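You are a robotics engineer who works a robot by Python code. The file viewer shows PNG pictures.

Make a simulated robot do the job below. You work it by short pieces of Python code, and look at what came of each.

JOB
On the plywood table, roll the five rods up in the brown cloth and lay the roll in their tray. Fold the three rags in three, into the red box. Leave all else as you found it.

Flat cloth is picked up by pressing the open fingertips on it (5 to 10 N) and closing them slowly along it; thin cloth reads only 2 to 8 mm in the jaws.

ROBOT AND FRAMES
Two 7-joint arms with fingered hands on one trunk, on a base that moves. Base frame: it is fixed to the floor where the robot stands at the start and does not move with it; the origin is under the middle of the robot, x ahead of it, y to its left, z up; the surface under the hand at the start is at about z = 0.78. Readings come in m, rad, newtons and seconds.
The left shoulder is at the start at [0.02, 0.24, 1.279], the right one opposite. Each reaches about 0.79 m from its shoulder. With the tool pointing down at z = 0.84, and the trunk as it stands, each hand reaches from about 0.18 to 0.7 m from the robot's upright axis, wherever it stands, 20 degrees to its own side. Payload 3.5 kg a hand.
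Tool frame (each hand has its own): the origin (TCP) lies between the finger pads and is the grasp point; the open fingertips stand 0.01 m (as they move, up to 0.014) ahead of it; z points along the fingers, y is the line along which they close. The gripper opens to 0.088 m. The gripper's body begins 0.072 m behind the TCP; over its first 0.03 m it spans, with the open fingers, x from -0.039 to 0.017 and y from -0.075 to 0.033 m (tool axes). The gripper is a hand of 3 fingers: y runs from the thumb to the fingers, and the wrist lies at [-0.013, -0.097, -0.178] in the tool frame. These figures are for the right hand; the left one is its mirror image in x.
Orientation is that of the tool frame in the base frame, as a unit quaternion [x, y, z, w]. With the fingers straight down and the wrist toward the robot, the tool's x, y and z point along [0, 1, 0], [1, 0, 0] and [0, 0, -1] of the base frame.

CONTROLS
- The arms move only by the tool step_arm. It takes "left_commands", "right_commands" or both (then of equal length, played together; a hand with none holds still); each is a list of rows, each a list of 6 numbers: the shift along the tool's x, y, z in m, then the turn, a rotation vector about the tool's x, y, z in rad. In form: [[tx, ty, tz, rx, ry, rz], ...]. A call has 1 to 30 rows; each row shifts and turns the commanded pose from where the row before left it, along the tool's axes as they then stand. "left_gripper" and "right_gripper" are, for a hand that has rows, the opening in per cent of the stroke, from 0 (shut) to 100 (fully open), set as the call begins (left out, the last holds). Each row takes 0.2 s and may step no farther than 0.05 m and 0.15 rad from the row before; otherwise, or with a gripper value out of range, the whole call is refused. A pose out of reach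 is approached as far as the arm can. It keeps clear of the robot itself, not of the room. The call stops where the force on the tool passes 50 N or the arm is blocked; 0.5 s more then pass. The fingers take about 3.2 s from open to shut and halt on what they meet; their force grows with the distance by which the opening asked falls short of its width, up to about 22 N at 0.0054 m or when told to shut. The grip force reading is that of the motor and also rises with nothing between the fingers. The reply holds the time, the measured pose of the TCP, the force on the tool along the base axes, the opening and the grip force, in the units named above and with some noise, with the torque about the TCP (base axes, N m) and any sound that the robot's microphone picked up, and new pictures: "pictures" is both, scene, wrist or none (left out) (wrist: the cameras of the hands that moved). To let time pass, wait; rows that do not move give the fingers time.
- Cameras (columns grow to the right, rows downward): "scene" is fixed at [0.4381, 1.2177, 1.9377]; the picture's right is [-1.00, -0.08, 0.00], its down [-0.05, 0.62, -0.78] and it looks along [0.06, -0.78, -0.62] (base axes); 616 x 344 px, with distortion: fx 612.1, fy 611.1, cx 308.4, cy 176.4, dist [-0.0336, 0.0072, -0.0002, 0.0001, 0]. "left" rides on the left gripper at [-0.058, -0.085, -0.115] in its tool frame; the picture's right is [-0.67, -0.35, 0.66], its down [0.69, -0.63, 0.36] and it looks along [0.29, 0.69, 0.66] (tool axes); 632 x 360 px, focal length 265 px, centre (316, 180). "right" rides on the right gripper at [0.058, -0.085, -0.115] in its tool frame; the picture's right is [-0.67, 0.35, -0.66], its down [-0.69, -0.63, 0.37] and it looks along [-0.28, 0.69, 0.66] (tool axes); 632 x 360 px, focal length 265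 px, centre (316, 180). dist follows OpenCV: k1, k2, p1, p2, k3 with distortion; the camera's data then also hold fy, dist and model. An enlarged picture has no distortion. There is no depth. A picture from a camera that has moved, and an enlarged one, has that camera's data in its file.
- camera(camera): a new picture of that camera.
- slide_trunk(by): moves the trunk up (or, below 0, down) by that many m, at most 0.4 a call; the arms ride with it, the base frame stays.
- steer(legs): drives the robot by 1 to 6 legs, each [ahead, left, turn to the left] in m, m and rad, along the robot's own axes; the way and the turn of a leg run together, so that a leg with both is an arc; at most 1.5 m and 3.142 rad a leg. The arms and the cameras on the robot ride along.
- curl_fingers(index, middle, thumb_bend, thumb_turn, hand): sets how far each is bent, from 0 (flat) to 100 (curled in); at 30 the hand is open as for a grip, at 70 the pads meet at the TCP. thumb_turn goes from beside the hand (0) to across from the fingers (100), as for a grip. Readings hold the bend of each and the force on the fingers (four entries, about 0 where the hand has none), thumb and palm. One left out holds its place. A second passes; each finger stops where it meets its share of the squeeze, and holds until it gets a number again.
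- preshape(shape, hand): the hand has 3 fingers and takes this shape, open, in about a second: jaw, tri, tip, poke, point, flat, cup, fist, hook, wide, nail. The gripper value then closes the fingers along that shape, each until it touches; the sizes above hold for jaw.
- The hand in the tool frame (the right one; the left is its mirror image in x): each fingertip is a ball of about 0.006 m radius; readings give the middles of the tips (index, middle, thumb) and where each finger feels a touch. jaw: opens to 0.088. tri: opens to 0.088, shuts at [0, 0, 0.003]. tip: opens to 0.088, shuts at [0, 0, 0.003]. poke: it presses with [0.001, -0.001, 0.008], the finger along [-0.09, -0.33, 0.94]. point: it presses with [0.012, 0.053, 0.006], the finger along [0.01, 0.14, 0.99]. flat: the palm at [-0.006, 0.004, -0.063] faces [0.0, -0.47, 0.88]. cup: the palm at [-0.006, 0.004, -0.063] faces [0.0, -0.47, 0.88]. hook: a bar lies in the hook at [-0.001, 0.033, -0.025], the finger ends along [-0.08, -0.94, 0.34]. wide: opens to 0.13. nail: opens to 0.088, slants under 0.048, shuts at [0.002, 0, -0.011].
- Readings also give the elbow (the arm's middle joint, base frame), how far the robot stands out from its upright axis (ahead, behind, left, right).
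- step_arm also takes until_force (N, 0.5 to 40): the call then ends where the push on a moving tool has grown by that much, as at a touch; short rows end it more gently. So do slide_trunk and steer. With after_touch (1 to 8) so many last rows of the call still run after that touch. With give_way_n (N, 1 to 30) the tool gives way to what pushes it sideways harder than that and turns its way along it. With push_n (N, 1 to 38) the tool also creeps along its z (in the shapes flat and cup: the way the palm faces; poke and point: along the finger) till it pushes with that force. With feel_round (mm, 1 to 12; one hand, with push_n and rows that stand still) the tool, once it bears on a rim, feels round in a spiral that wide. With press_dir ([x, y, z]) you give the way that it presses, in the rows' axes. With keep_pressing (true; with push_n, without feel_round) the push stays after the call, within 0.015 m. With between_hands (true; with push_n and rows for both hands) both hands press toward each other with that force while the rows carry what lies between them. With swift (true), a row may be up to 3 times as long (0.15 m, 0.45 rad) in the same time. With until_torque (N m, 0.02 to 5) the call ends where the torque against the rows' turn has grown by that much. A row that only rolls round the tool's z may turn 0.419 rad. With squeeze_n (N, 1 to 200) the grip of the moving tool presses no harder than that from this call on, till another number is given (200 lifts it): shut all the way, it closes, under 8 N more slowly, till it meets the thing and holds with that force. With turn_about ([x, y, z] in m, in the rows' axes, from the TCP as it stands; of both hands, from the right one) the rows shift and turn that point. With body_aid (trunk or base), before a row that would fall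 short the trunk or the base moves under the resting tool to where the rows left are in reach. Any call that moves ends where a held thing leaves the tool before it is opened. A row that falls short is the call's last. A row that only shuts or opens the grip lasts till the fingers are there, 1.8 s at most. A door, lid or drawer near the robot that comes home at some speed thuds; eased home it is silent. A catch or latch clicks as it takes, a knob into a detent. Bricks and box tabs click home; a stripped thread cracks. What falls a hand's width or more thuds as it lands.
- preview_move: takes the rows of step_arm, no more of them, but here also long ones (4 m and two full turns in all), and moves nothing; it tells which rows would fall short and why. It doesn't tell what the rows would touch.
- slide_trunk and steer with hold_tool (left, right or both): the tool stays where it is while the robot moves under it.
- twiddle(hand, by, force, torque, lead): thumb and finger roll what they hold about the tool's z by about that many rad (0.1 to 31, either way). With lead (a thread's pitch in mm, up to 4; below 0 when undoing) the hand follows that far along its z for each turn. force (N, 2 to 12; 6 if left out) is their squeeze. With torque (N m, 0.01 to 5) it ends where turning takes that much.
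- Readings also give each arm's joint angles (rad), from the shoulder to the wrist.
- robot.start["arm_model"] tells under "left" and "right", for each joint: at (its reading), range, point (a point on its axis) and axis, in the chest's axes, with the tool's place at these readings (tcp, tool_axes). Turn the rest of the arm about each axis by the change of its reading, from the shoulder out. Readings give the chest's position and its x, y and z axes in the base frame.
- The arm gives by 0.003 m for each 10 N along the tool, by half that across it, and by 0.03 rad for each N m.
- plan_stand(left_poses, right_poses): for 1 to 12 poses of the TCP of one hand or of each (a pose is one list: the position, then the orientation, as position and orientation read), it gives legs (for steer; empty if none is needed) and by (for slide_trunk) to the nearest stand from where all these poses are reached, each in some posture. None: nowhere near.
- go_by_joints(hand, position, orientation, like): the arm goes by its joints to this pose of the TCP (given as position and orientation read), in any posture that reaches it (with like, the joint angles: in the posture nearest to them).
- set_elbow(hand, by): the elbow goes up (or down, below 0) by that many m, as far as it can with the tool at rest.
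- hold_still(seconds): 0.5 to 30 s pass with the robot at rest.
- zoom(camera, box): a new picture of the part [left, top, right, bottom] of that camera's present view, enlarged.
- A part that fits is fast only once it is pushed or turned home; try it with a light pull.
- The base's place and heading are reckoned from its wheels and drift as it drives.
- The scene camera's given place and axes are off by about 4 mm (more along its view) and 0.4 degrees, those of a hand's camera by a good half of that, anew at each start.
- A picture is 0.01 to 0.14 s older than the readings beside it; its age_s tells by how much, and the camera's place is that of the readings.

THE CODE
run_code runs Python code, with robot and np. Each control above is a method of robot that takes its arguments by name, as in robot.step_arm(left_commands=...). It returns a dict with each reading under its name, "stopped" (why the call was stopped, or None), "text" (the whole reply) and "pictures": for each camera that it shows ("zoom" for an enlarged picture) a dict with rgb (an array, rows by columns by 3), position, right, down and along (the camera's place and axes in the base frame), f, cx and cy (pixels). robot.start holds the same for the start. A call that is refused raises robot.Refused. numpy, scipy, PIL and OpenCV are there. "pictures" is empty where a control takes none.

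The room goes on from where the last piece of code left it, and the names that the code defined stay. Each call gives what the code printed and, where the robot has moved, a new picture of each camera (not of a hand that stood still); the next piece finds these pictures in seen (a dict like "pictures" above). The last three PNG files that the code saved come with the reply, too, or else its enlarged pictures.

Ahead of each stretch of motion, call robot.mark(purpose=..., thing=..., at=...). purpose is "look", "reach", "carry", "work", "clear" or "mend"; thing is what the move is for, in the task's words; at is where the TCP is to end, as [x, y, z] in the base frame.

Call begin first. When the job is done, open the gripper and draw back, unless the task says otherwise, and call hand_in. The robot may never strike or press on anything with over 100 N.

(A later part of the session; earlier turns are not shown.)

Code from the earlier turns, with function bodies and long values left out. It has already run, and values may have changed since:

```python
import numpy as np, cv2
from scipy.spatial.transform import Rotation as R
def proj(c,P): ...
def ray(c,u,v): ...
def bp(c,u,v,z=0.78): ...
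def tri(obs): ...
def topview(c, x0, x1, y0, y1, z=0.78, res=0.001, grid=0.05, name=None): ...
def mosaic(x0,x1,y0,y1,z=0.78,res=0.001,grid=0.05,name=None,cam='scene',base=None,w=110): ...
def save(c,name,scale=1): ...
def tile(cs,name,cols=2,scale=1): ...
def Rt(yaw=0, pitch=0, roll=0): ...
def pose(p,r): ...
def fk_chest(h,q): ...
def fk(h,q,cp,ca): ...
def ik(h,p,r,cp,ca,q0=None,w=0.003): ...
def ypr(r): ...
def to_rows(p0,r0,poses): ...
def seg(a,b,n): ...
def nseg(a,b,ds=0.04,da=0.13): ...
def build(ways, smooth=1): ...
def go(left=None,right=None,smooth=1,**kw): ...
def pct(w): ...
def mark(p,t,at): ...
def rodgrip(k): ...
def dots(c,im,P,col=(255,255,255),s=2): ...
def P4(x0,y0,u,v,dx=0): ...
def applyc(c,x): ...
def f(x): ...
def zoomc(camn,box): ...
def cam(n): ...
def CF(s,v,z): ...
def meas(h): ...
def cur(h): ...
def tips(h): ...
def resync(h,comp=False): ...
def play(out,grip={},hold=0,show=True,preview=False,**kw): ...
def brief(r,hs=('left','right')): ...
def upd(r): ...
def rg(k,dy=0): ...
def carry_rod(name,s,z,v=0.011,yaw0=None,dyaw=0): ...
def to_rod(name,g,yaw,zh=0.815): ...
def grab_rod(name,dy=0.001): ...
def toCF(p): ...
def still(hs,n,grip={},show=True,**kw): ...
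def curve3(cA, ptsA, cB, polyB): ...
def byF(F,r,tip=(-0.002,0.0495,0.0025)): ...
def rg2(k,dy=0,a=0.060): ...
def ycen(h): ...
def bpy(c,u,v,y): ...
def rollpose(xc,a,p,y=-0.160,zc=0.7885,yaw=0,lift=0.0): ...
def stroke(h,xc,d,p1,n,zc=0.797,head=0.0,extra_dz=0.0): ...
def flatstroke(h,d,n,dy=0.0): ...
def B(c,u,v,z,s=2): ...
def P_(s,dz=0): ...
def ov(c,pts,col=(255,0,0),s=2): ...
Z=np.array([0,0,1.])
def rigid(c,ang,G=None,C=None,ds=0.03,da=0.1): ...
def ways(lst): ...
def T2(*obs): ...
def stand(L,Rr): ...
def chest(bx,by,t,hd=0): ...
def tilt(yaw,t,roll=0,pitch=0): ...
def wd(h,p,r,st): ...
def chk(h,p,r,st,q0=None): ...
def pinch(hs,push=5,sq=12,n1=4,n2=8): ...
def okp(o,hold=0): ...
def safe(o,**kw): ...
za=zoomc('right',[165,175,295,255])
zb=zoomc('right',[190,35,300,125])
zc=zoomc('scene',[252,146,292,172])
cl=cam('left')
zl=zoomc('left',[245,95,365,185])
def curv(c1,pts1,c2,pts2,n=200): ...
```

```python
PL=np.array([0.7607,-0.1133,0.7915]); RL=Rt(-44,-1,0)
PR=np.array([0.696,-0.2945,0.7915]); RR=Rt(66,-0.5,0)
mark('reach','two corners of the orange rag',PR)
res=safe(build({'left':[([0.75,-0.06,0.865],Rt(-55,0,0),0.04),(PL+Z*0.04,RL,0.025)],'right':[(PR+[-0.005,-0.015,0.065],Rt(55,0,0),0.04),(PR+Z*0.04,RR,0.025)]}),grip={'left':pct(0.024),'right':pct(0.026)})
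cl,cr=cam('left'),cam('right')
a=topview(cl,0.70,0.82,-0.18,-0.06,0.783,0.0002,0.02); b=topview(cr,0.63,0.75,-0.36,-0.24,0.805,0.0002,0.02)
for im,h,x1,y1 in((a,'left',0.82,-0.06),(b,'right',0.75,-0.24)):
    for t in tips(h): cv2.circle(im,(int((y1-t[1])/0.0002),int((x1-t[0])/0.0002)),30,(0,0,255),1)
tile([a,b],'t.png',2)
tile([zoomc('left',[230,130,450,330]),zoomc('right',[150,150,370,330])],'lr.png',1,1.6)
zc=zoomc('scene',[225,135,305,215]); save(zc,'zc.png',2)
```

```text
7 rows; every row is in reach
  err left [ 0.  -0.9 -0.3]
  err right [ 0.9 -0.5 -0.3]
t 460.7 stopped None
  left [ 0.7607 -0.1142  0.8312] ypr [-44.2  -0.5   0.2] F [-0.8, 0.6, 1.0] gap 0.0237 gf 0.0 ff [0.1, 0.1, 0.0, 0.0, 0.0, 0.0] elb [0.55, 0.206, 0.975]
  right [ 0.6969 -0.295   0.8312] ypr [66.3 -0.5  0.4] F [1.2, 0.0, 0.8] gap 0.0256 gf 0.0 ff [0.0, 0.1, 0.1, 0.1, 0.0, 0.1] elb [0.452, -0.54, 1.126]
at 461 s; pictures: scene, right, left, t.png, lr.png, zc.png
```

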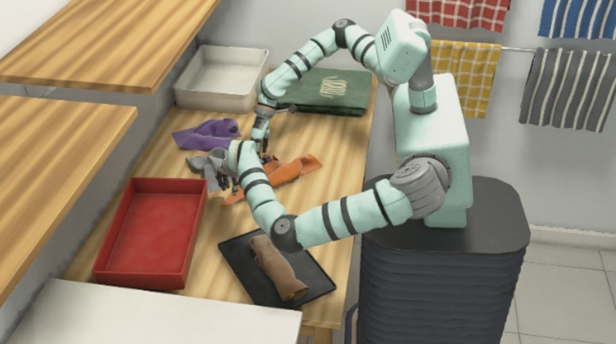

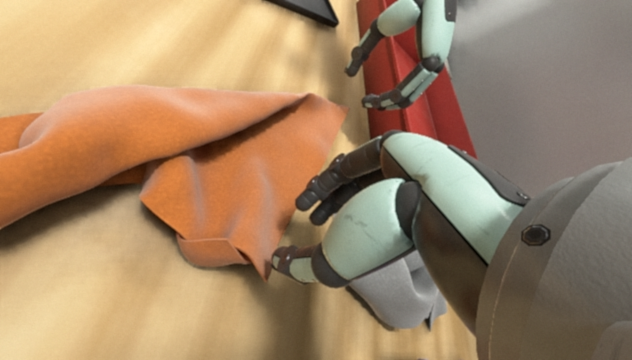

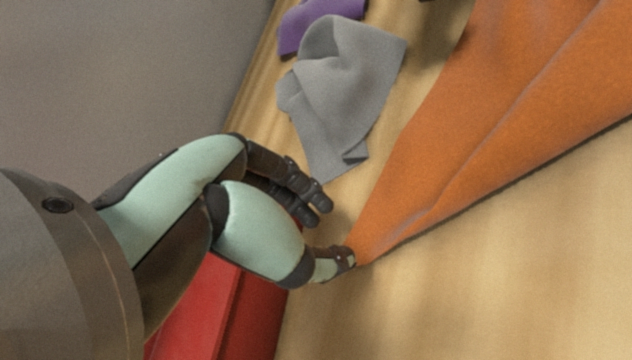

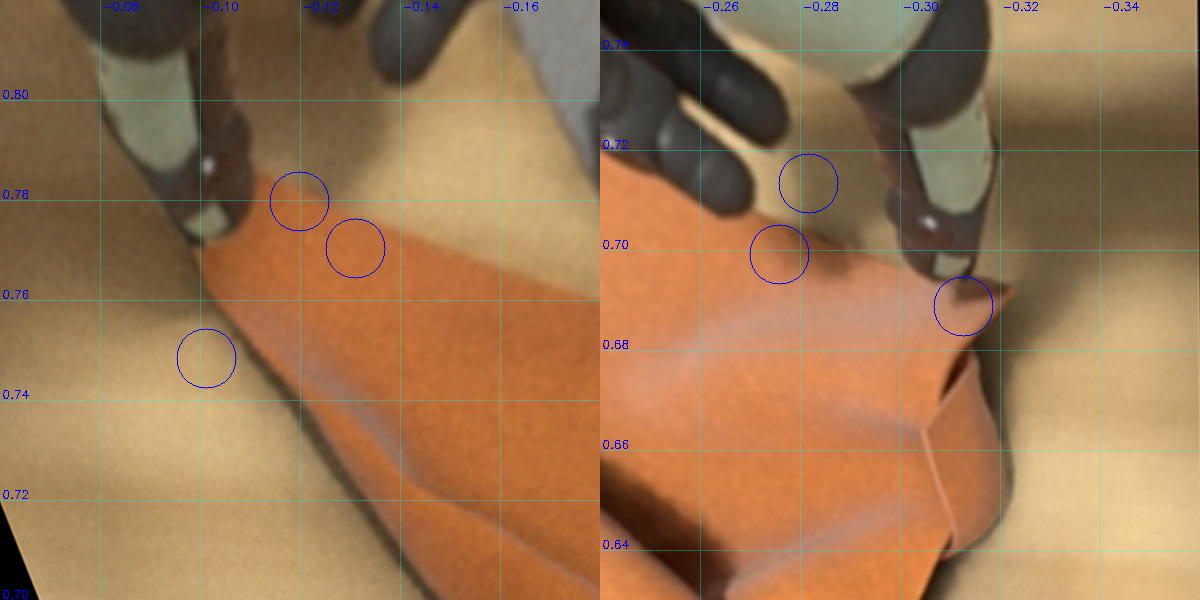

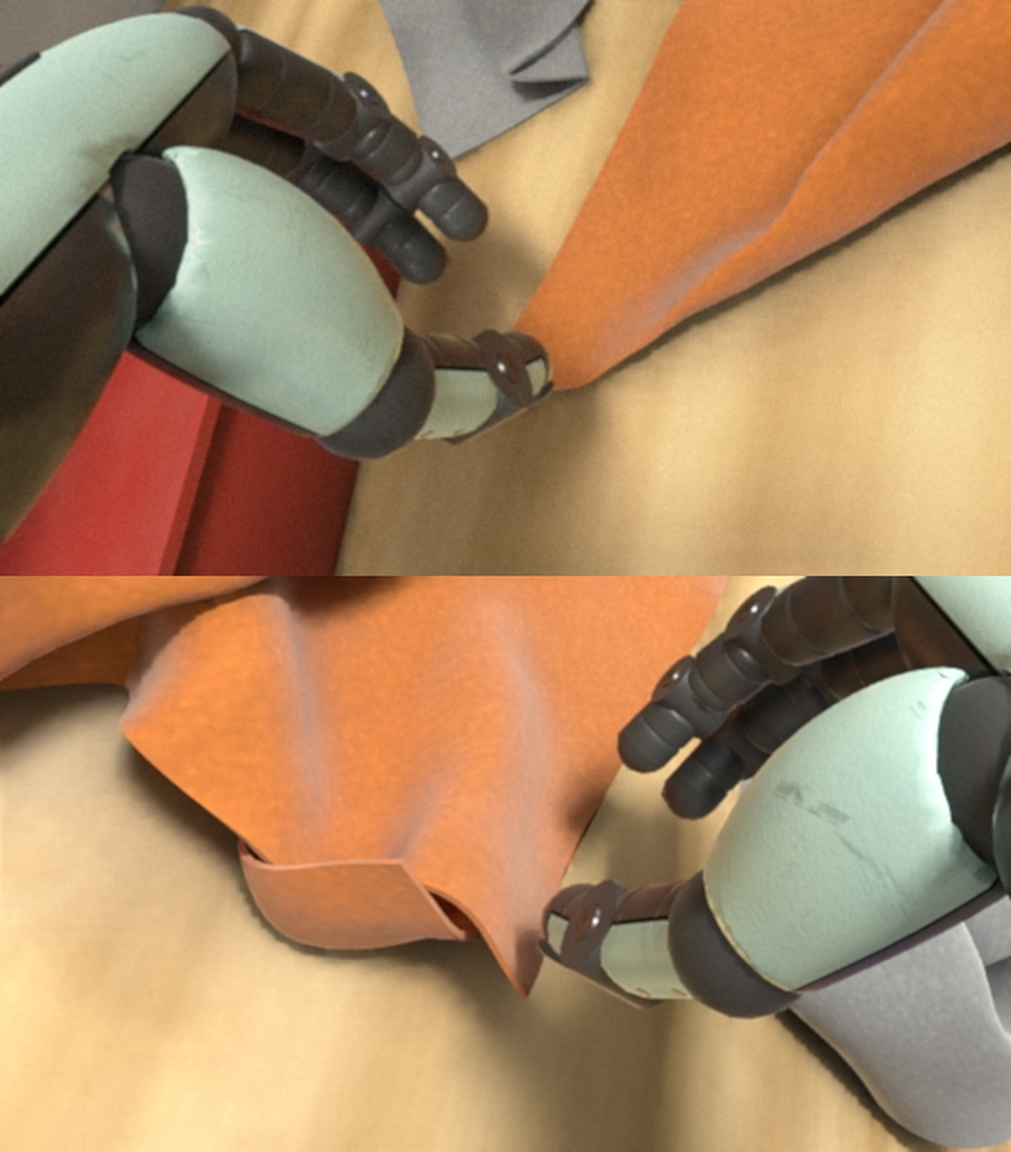

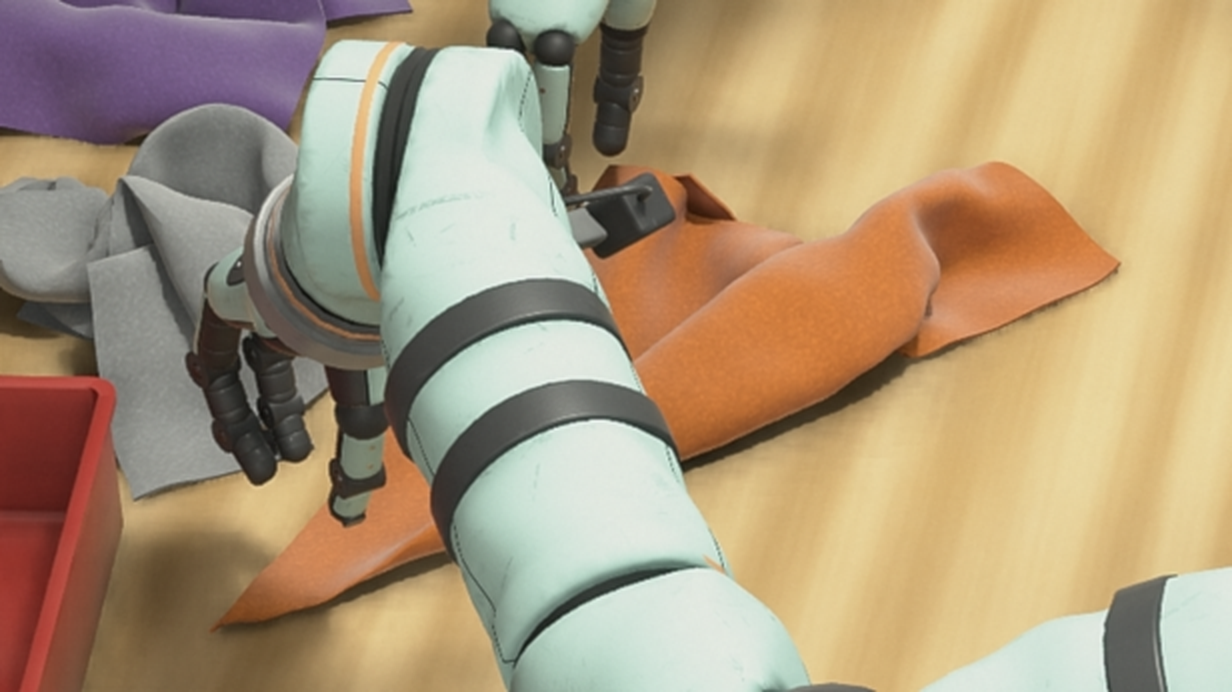

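```python
PL=PL+np.array([0.004,0.002,0]); RR=Rt(70,-0.5,0); PR=PR+[-0.001,0,0]
res=go(left=[(PL+Z*0.012,RL,0.012),(PL+Z*0.002,RL,0.006)],right=[(PR+Z*0.012,RR,0.012),(PR+Z*0.002,RR,0.006)])
if not res['stopped']: res=still(['left','right'],4,push_n=5)
a=[zoomc('left',[260,150,440,320]),zoomc('right',[170,150,370,320])]
tile(a,'a.png',1,1.6)
```

```text
err left [ 0.1 -0.1  0. ]
  err right [0.  0.5 0.1]
t 462.8 stopped None
  left [ 0.7648 -0.1114  0.7935] ypr [-44.2  -0.7   0.1] F [-0.2, 0.0, 1.7] gap 0.0237 gf 0.1 ff [0.0, 0.1, 0.1, 0.0, 0.0, 0.0] elb [0.543, 0.203, 0.958]
  right [ 0.695  -0.294   0.7936] ypr [70.4 -0.6  0. ] F [-0.9, -0.5, 0.4] gap 0.0256 gf 0.1 ff [0.0, 0.0, 0.1, 0.0, 0.1, 0.0] elb [0.46, -0.536, 1.102]
t 464.1 stopped None
  left [ 0.7649 -0.112   0.7914] ypr [-44.2  -0.7   0.2] F [0.05, 0.7, 2.79] gap 0.0238 gf 0.0 ff [0.0, 0.0, 0.0, 0.1, 0.0, 0.0] elb [0.542, 0.202, 0.957]
  right [ 0.6949 -0.2939  0.7918] ypr [70.3 -0.5  0. ] F [-0.25, -0.24, 3.85] gap 0.026 gf 0.0 ff [0.0, 0.1, 0.1, 0.1, 0.0, 0.0] elb [0.46, -0.5349, 1.1]
at 464 s; pictures: scene, right, left, a.png
```

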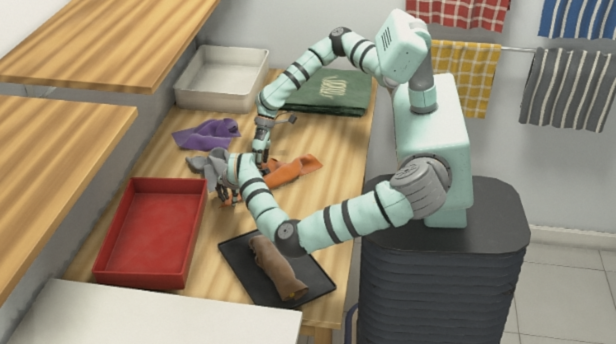

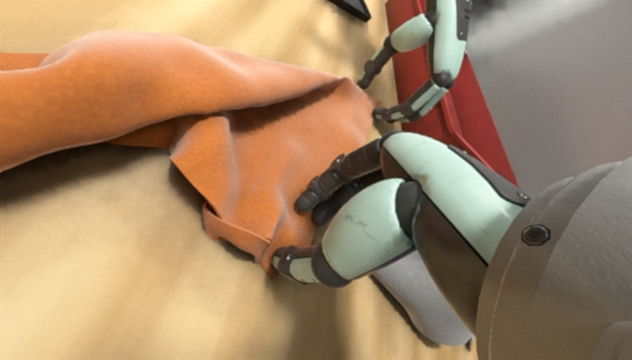

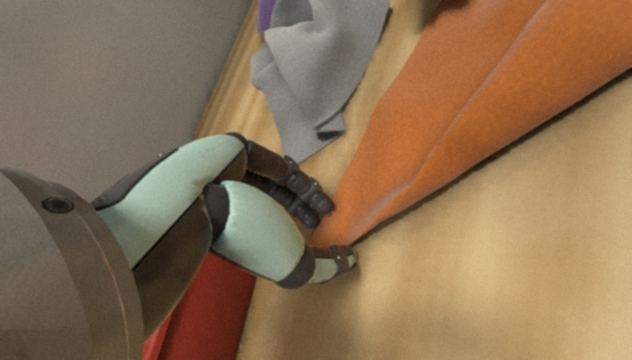

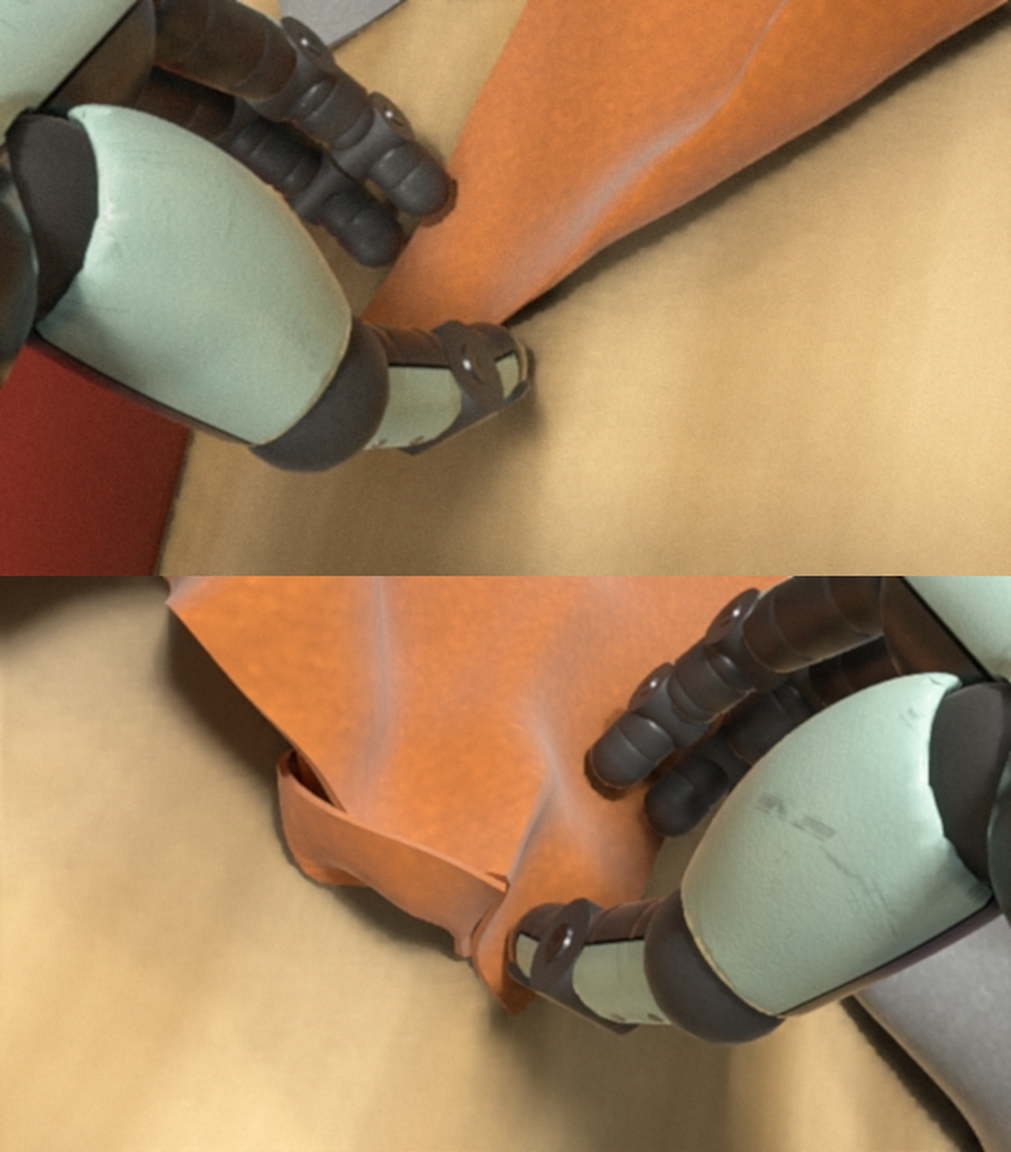

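```python
res=still(['left','right'],8,grip={'left':0,'right':0},push_n=5,squeeze_n=12)
a=[zoomc('left',[260,150,440,320]),zoomc('right',[170,150,370,320])]
if not res['stopped']:
    pl,rl=cur('left'); pr,rr=cur('right')
    mark('work','orange rag',pr+Z*0.07)
    res=go(left=[(pl+Z*0.015,rl,0.008),(pl+Z*0.07+[-0.004,-0.004,0],rl,0.02)],right=[(pr+Z*0.015,rr,0.008),(pr+Z*0.07+[0.012,0,0],rr,0.02)])
tile(a,'a.png',1,1.6)
tile([cam('left'),cam('right')],'lr.png',1,1.6)
zc=zoomc('scene',[215,115,335,215]); save(zc,'zc.png',2)
```

```text
t 467.7 stopped None
  left [ 0.7639 -0.1127  0.793 ] ypr [-44.4  -0.6   0.1] F [-1.14, -3.66, 5.14] gap 0.0 gf 12.3 ff [0.0, 0.1, 0.0, 0.1, 0.0, 0.0] elb [0.543, 0.202, 0.957]
  right [ 0.6956 -0.2933  0.7924] ypr [70.4 -0.5 -0.1] F [1.2, 1.46, 4.23] gap 0.0 gf 11.6 ff [0.0, 0.1, 0.0, 0.0, 0.1, 0.1] elb [0.461, -0.535, 1.1]
  err left [0.7 0.4 0.3]
  err right [ 0.3 -0.9 -1.2]
t 469.2 stopped None
  left [ 0.7608 -0.1157  0.8618] ypr [-44.2  -0.7   0.1] F [-0.5, 0.3, 0.3] gap 0.0 gf 12.4 ff [0.0, 0.1, 0.0, 0.0, 0.0, 0.1] elb [0.557, 0.205, 0.99]
  right [ 0.7077 -0.2944  0.8599] ypr [70.3 -0.6  0. ] F [0.4, -0.1, -0.8] gap 0.0 gf 12.0 ff [0.0, 0.0, 0.0, 0.0, 0.1, 0.0] elb [0.455, -0.538, 1.129]
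at 471 s; pictures: scene, right, left, a.png, lr.png, zc.png
```

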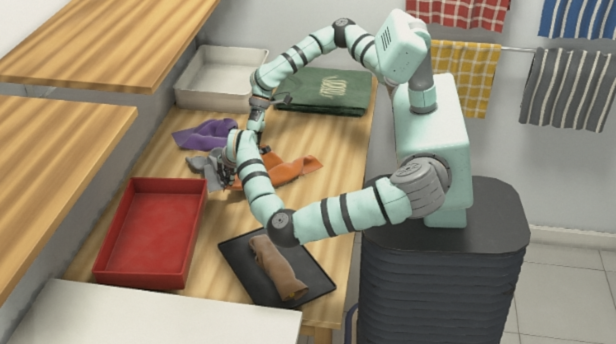

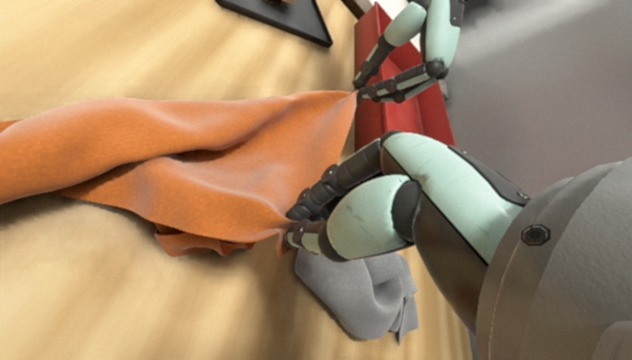

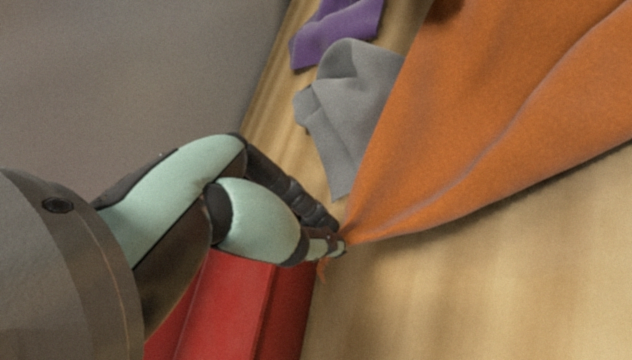

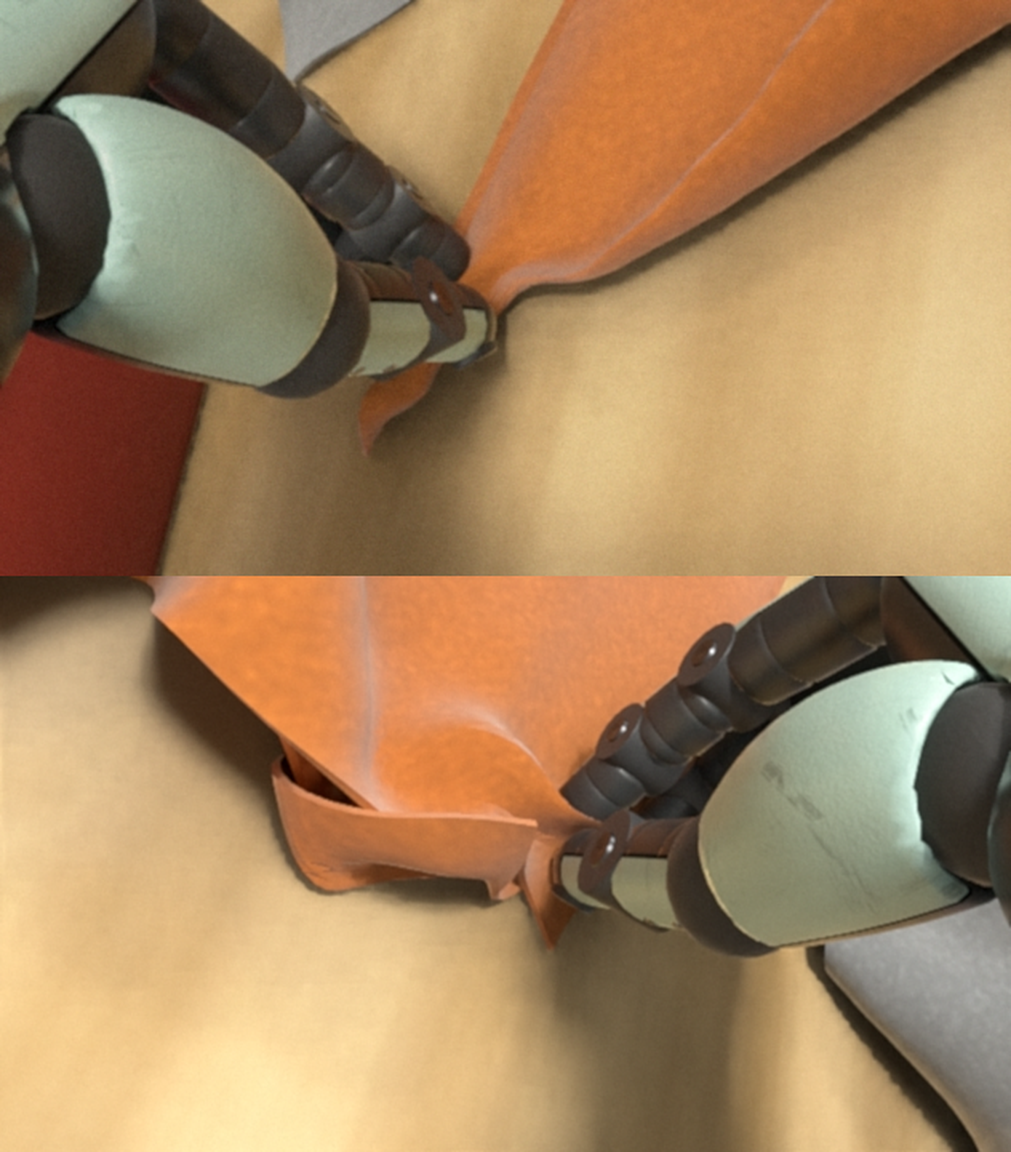

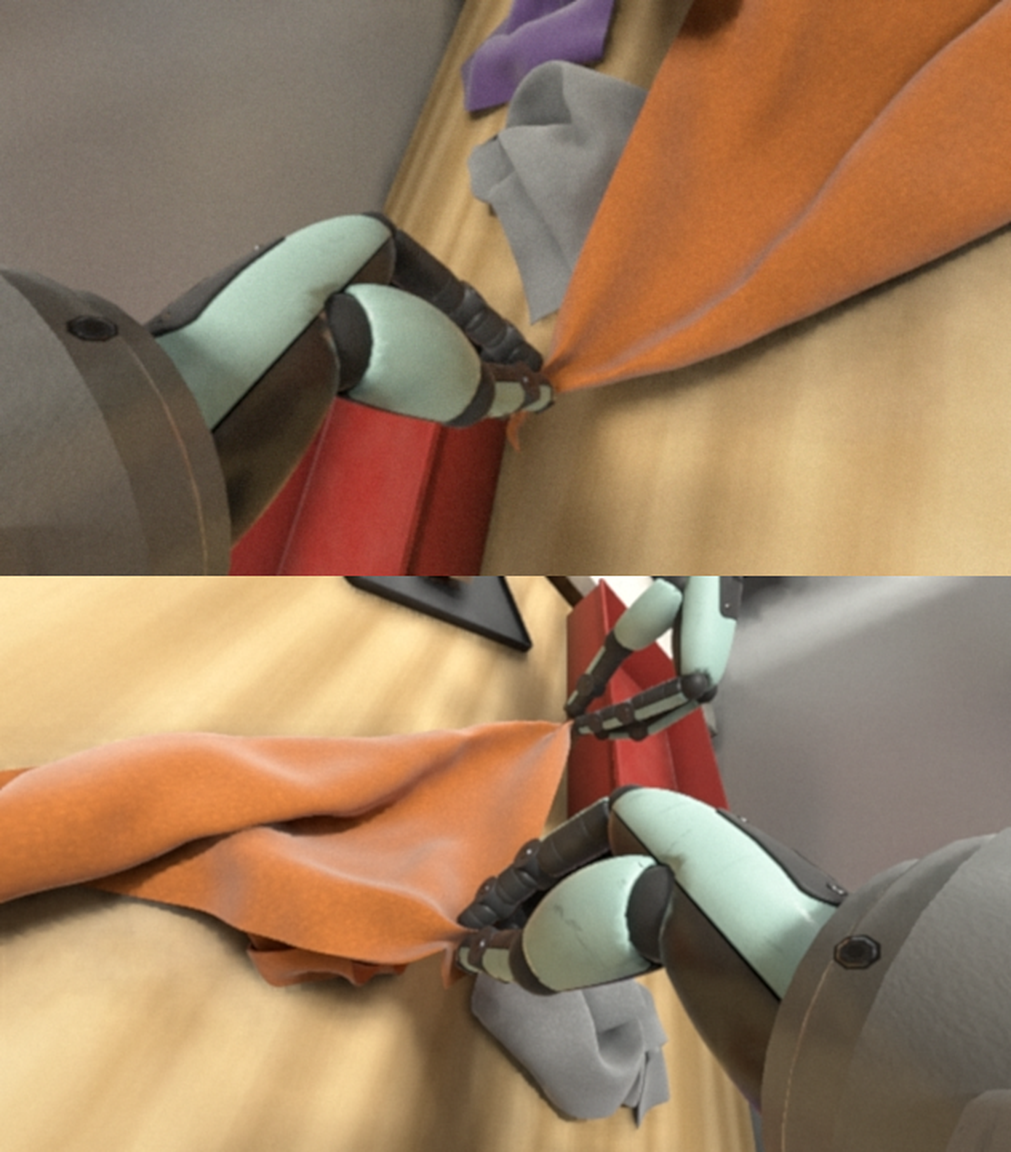

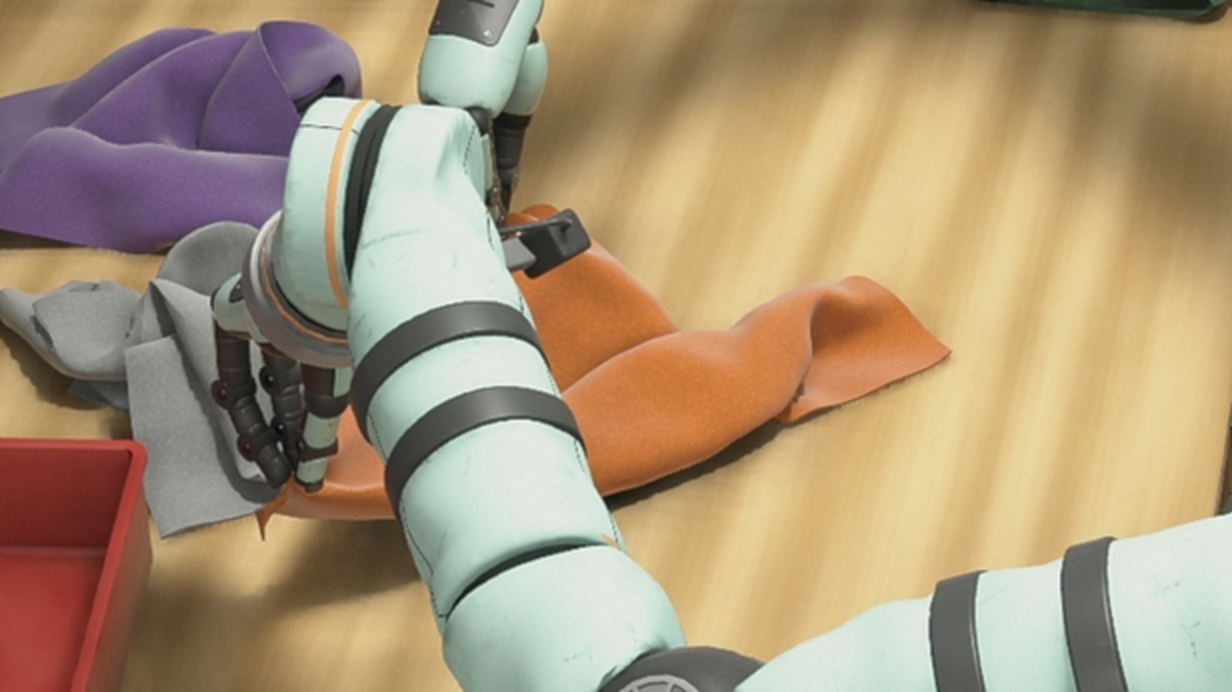

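```python
def pair(c,hd,D,yl,yr,t,ds=0.03,da=0.1):
    Q=R.from_euler('z',hd,degrees=True); c=np.array(c,float); e=Q.apply([0,D/2,0])
    return {'left':(c+e,Q*tilt(yl,t),ds,da),'right':(c-e,Q*tilt(yr,t),ds,da)}
D=0.185
lst=[pair([0.715,-0.205,0.97],-10,D,-30,80,8),pair([0.70,-0.19,1.13],0,D,-32,75,22)]
mark('work','orange rag',lst[-1]['right'][0])
res=safe(build(ways(lst)),hold=5)
tile([cam('left'),cam('right')],'lr.png',1,1.6)
zc=zoomc('scene',[185,40,345,215]); save(zc,'zc.png',2)
```

```text
10 rows; every row is in reach
  err left [ 1.6 -0.6 -0.1]
  err right [ 1.5 -0.8 -0.9]
t 474.7 stopped None
  left [ 0.7016 -0.0981  1.1299] ypr [-33.9  18.4  11.9] F [0.69, -0.87, -1.59] gap 0.0 gf 11.8 ff [0.0, 0.0, 0.0, 0.0, 0.0, 0.0] elb [0.572, 0.226, 1.147]
  right [ 0.7015 -0.2833  1.1291] ypr [ 75.6   5.9 -20.9] F [0.02, -0.28, -1.26] gap 0.0 gf 11.9 ff [0.1, 0.0, 0.1, 0.0, 0.0, 0.1] elb [0.399, -0.5469, 1.214]
at 476 s; pictures: scene, right, left, lr.png, zc.png
```

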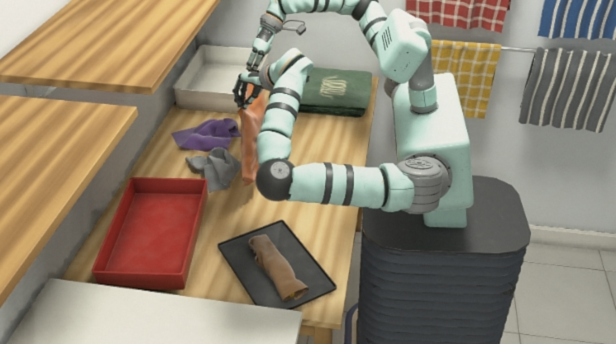

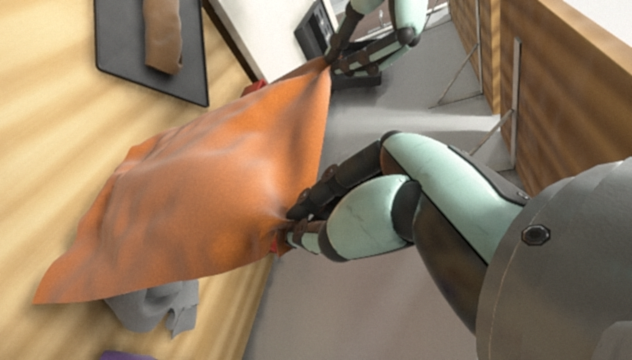

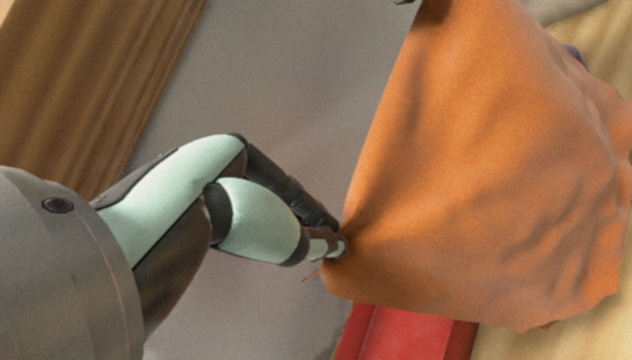

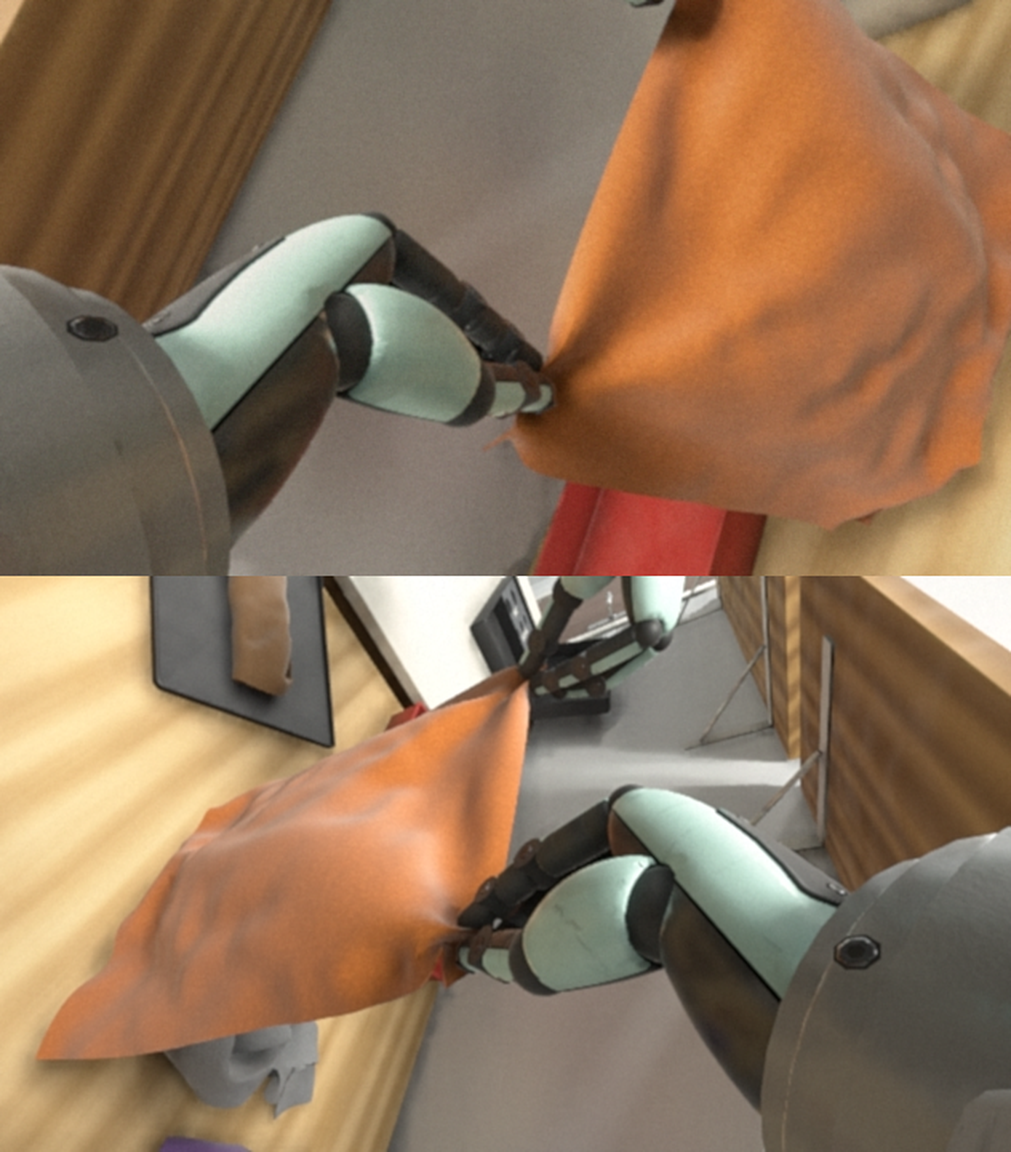

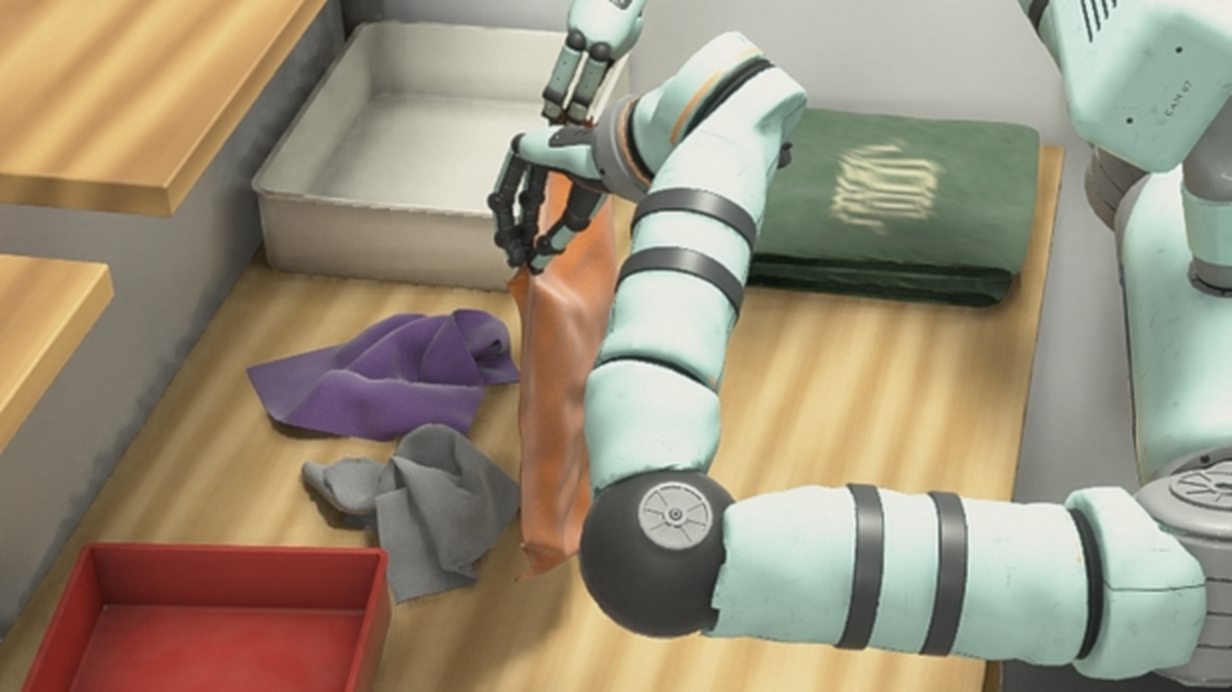

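```python
def frontview(c,x,y0,y1,z0,z1,res=0.0006,grid=0.05):
    zs=np.arange(z1,z0,-res); ys=np.arange(y1,y0,-res); Zz,Y=np.meshgrid(zs,ys,indexing='ij'); P=np.stack([np.full_like(Y,x),Y,Zz],-1)
    uv=proj(c,P).astype(np.float32); im=cv2.remap(c['rgb'],uv[...,0],uv[...,1],cv2.INTER_CUBIC).copy(); o=im.copy()
    for z in np.arange(np.ceil(z0/grid)*grid,z1,grid): r=int((z1-z)/res); cv2.line(o,(0,r),(im.shape[1],r),(0,255,255),1); cv2.putText(im,'%.2f'%z,(2,r-2),0,0.38,(0,0,255),1)
    for y in np.arange(np.ceil(y0/grid)*grid,y1,grid): q=int((y1-y)/res); cv2.line(o,(q,0),(q,im.shape[0]),(0,255,255),1); cv2.putText(im,'%.2f'%y,(q+2,10),0,0.38,(0,0,255),1)
    return cv2.addWeighted(im,0.7,o,0.3,0)
cl,cr=cam('left'),cam('right')
tile([frontview(cl,0.695,-0.36,-0.02,0.78,1.16),frontview(cr,0.695,-0.36,-0.02,0.78,1.16)],'f.png',2)
za=zoomc('left',[470,230,632,350]); save(za,'za.png',2)
zc=zoomc('scene',[228,155,278,195]); save(zc,'zc.png',2)
```

```text
at 476 s; pictures: f.png, za.png, zc.png
```

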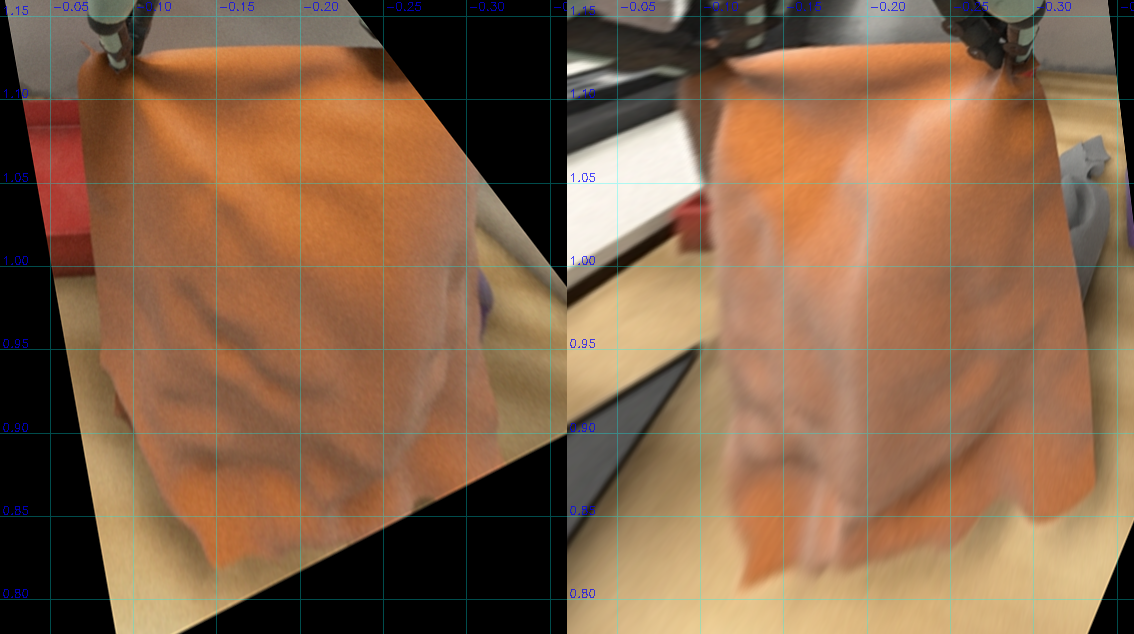

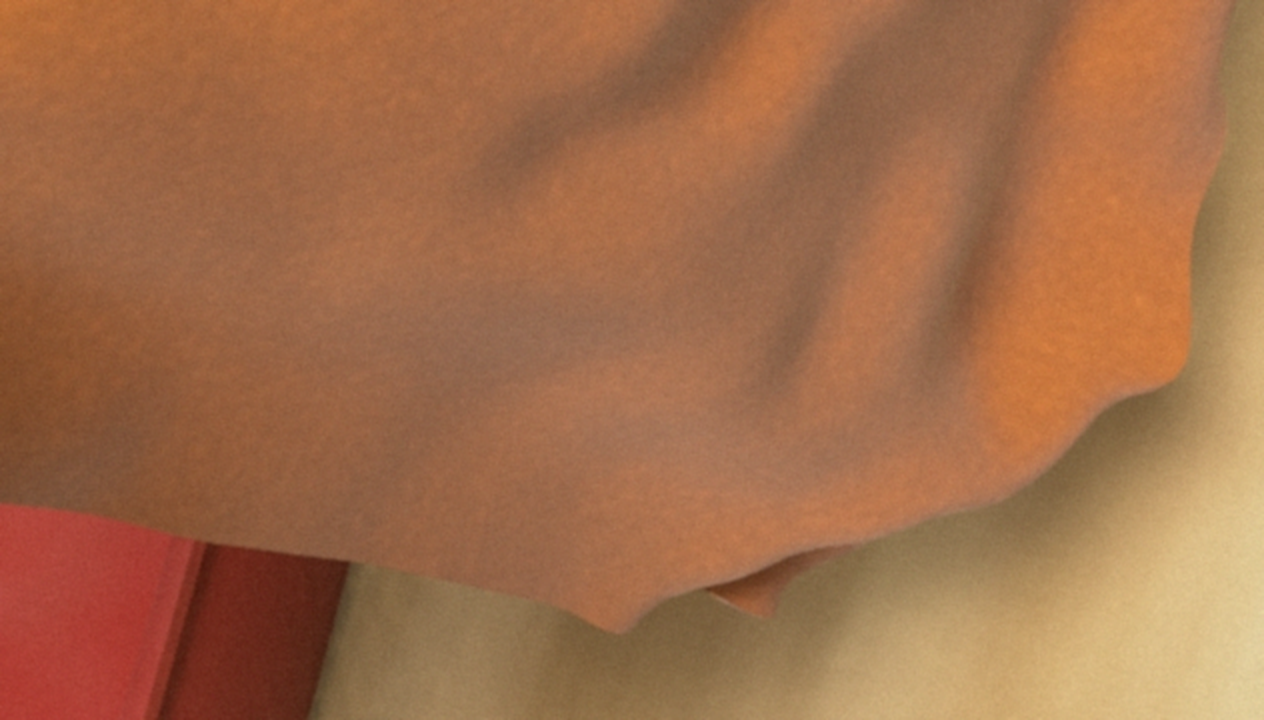

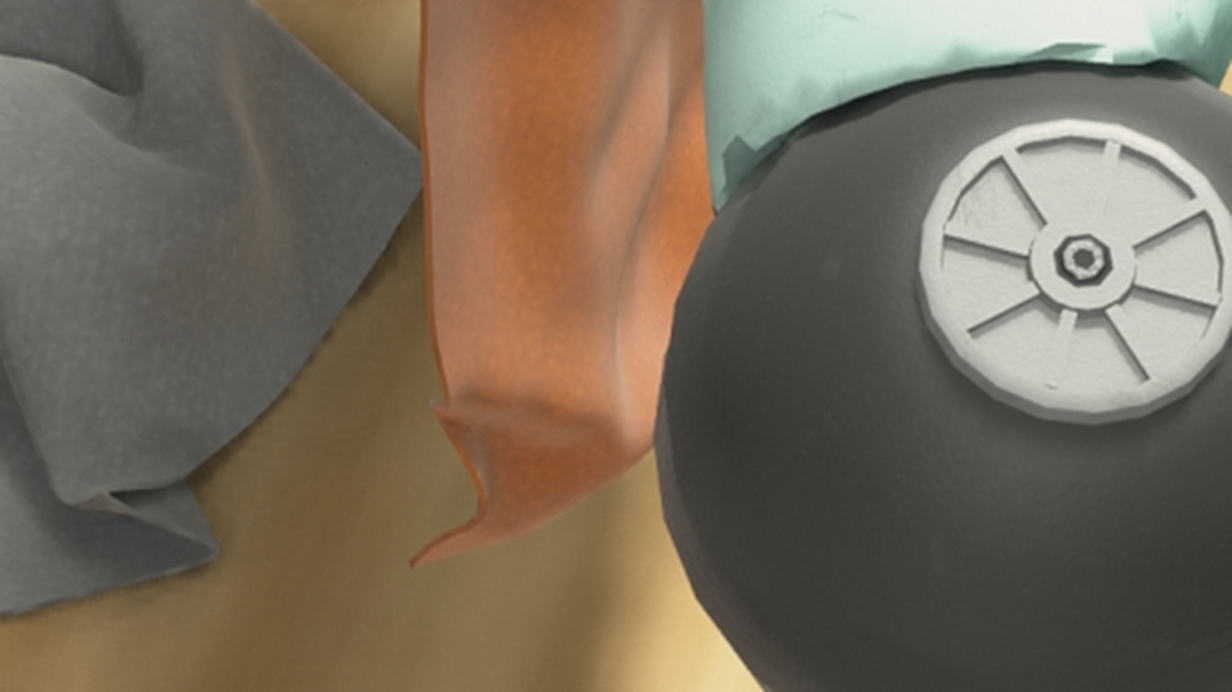

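```python
print('Y',T2((za,770,615),(zc,412,566)),'kink',T2((za,620,632),(zc,435,402)))
zr=zoomc('right',[10,125,210,320]); save(zr,'zr.png',2)
zl=zoomc('left',[480,40,632,330]); save(zl,'zl.png',2)
print(tips('left'),tips('right'))
```

```text
Y (array([ 0.7187, -0.0866,  0.8616]), array([0.0015, 0.0015])) kink (array([ 0.7127, -0.0766,  0.9046]), array([0.0007, 0.0007]))
[[ 0.7053 -0.1013  1.1273]
 [ 0.7086 -0.0899  1.1288]
 [ 0.6974 -0.0933  1.124 ]] [[ 0.6991 -0.2749  1.1237]
 [ 0.7129 -0.28    1.129 ]
 [ 0.7018 -0.286   1.1271]]
at 476 s; pictures: zr.png, zl.png
```

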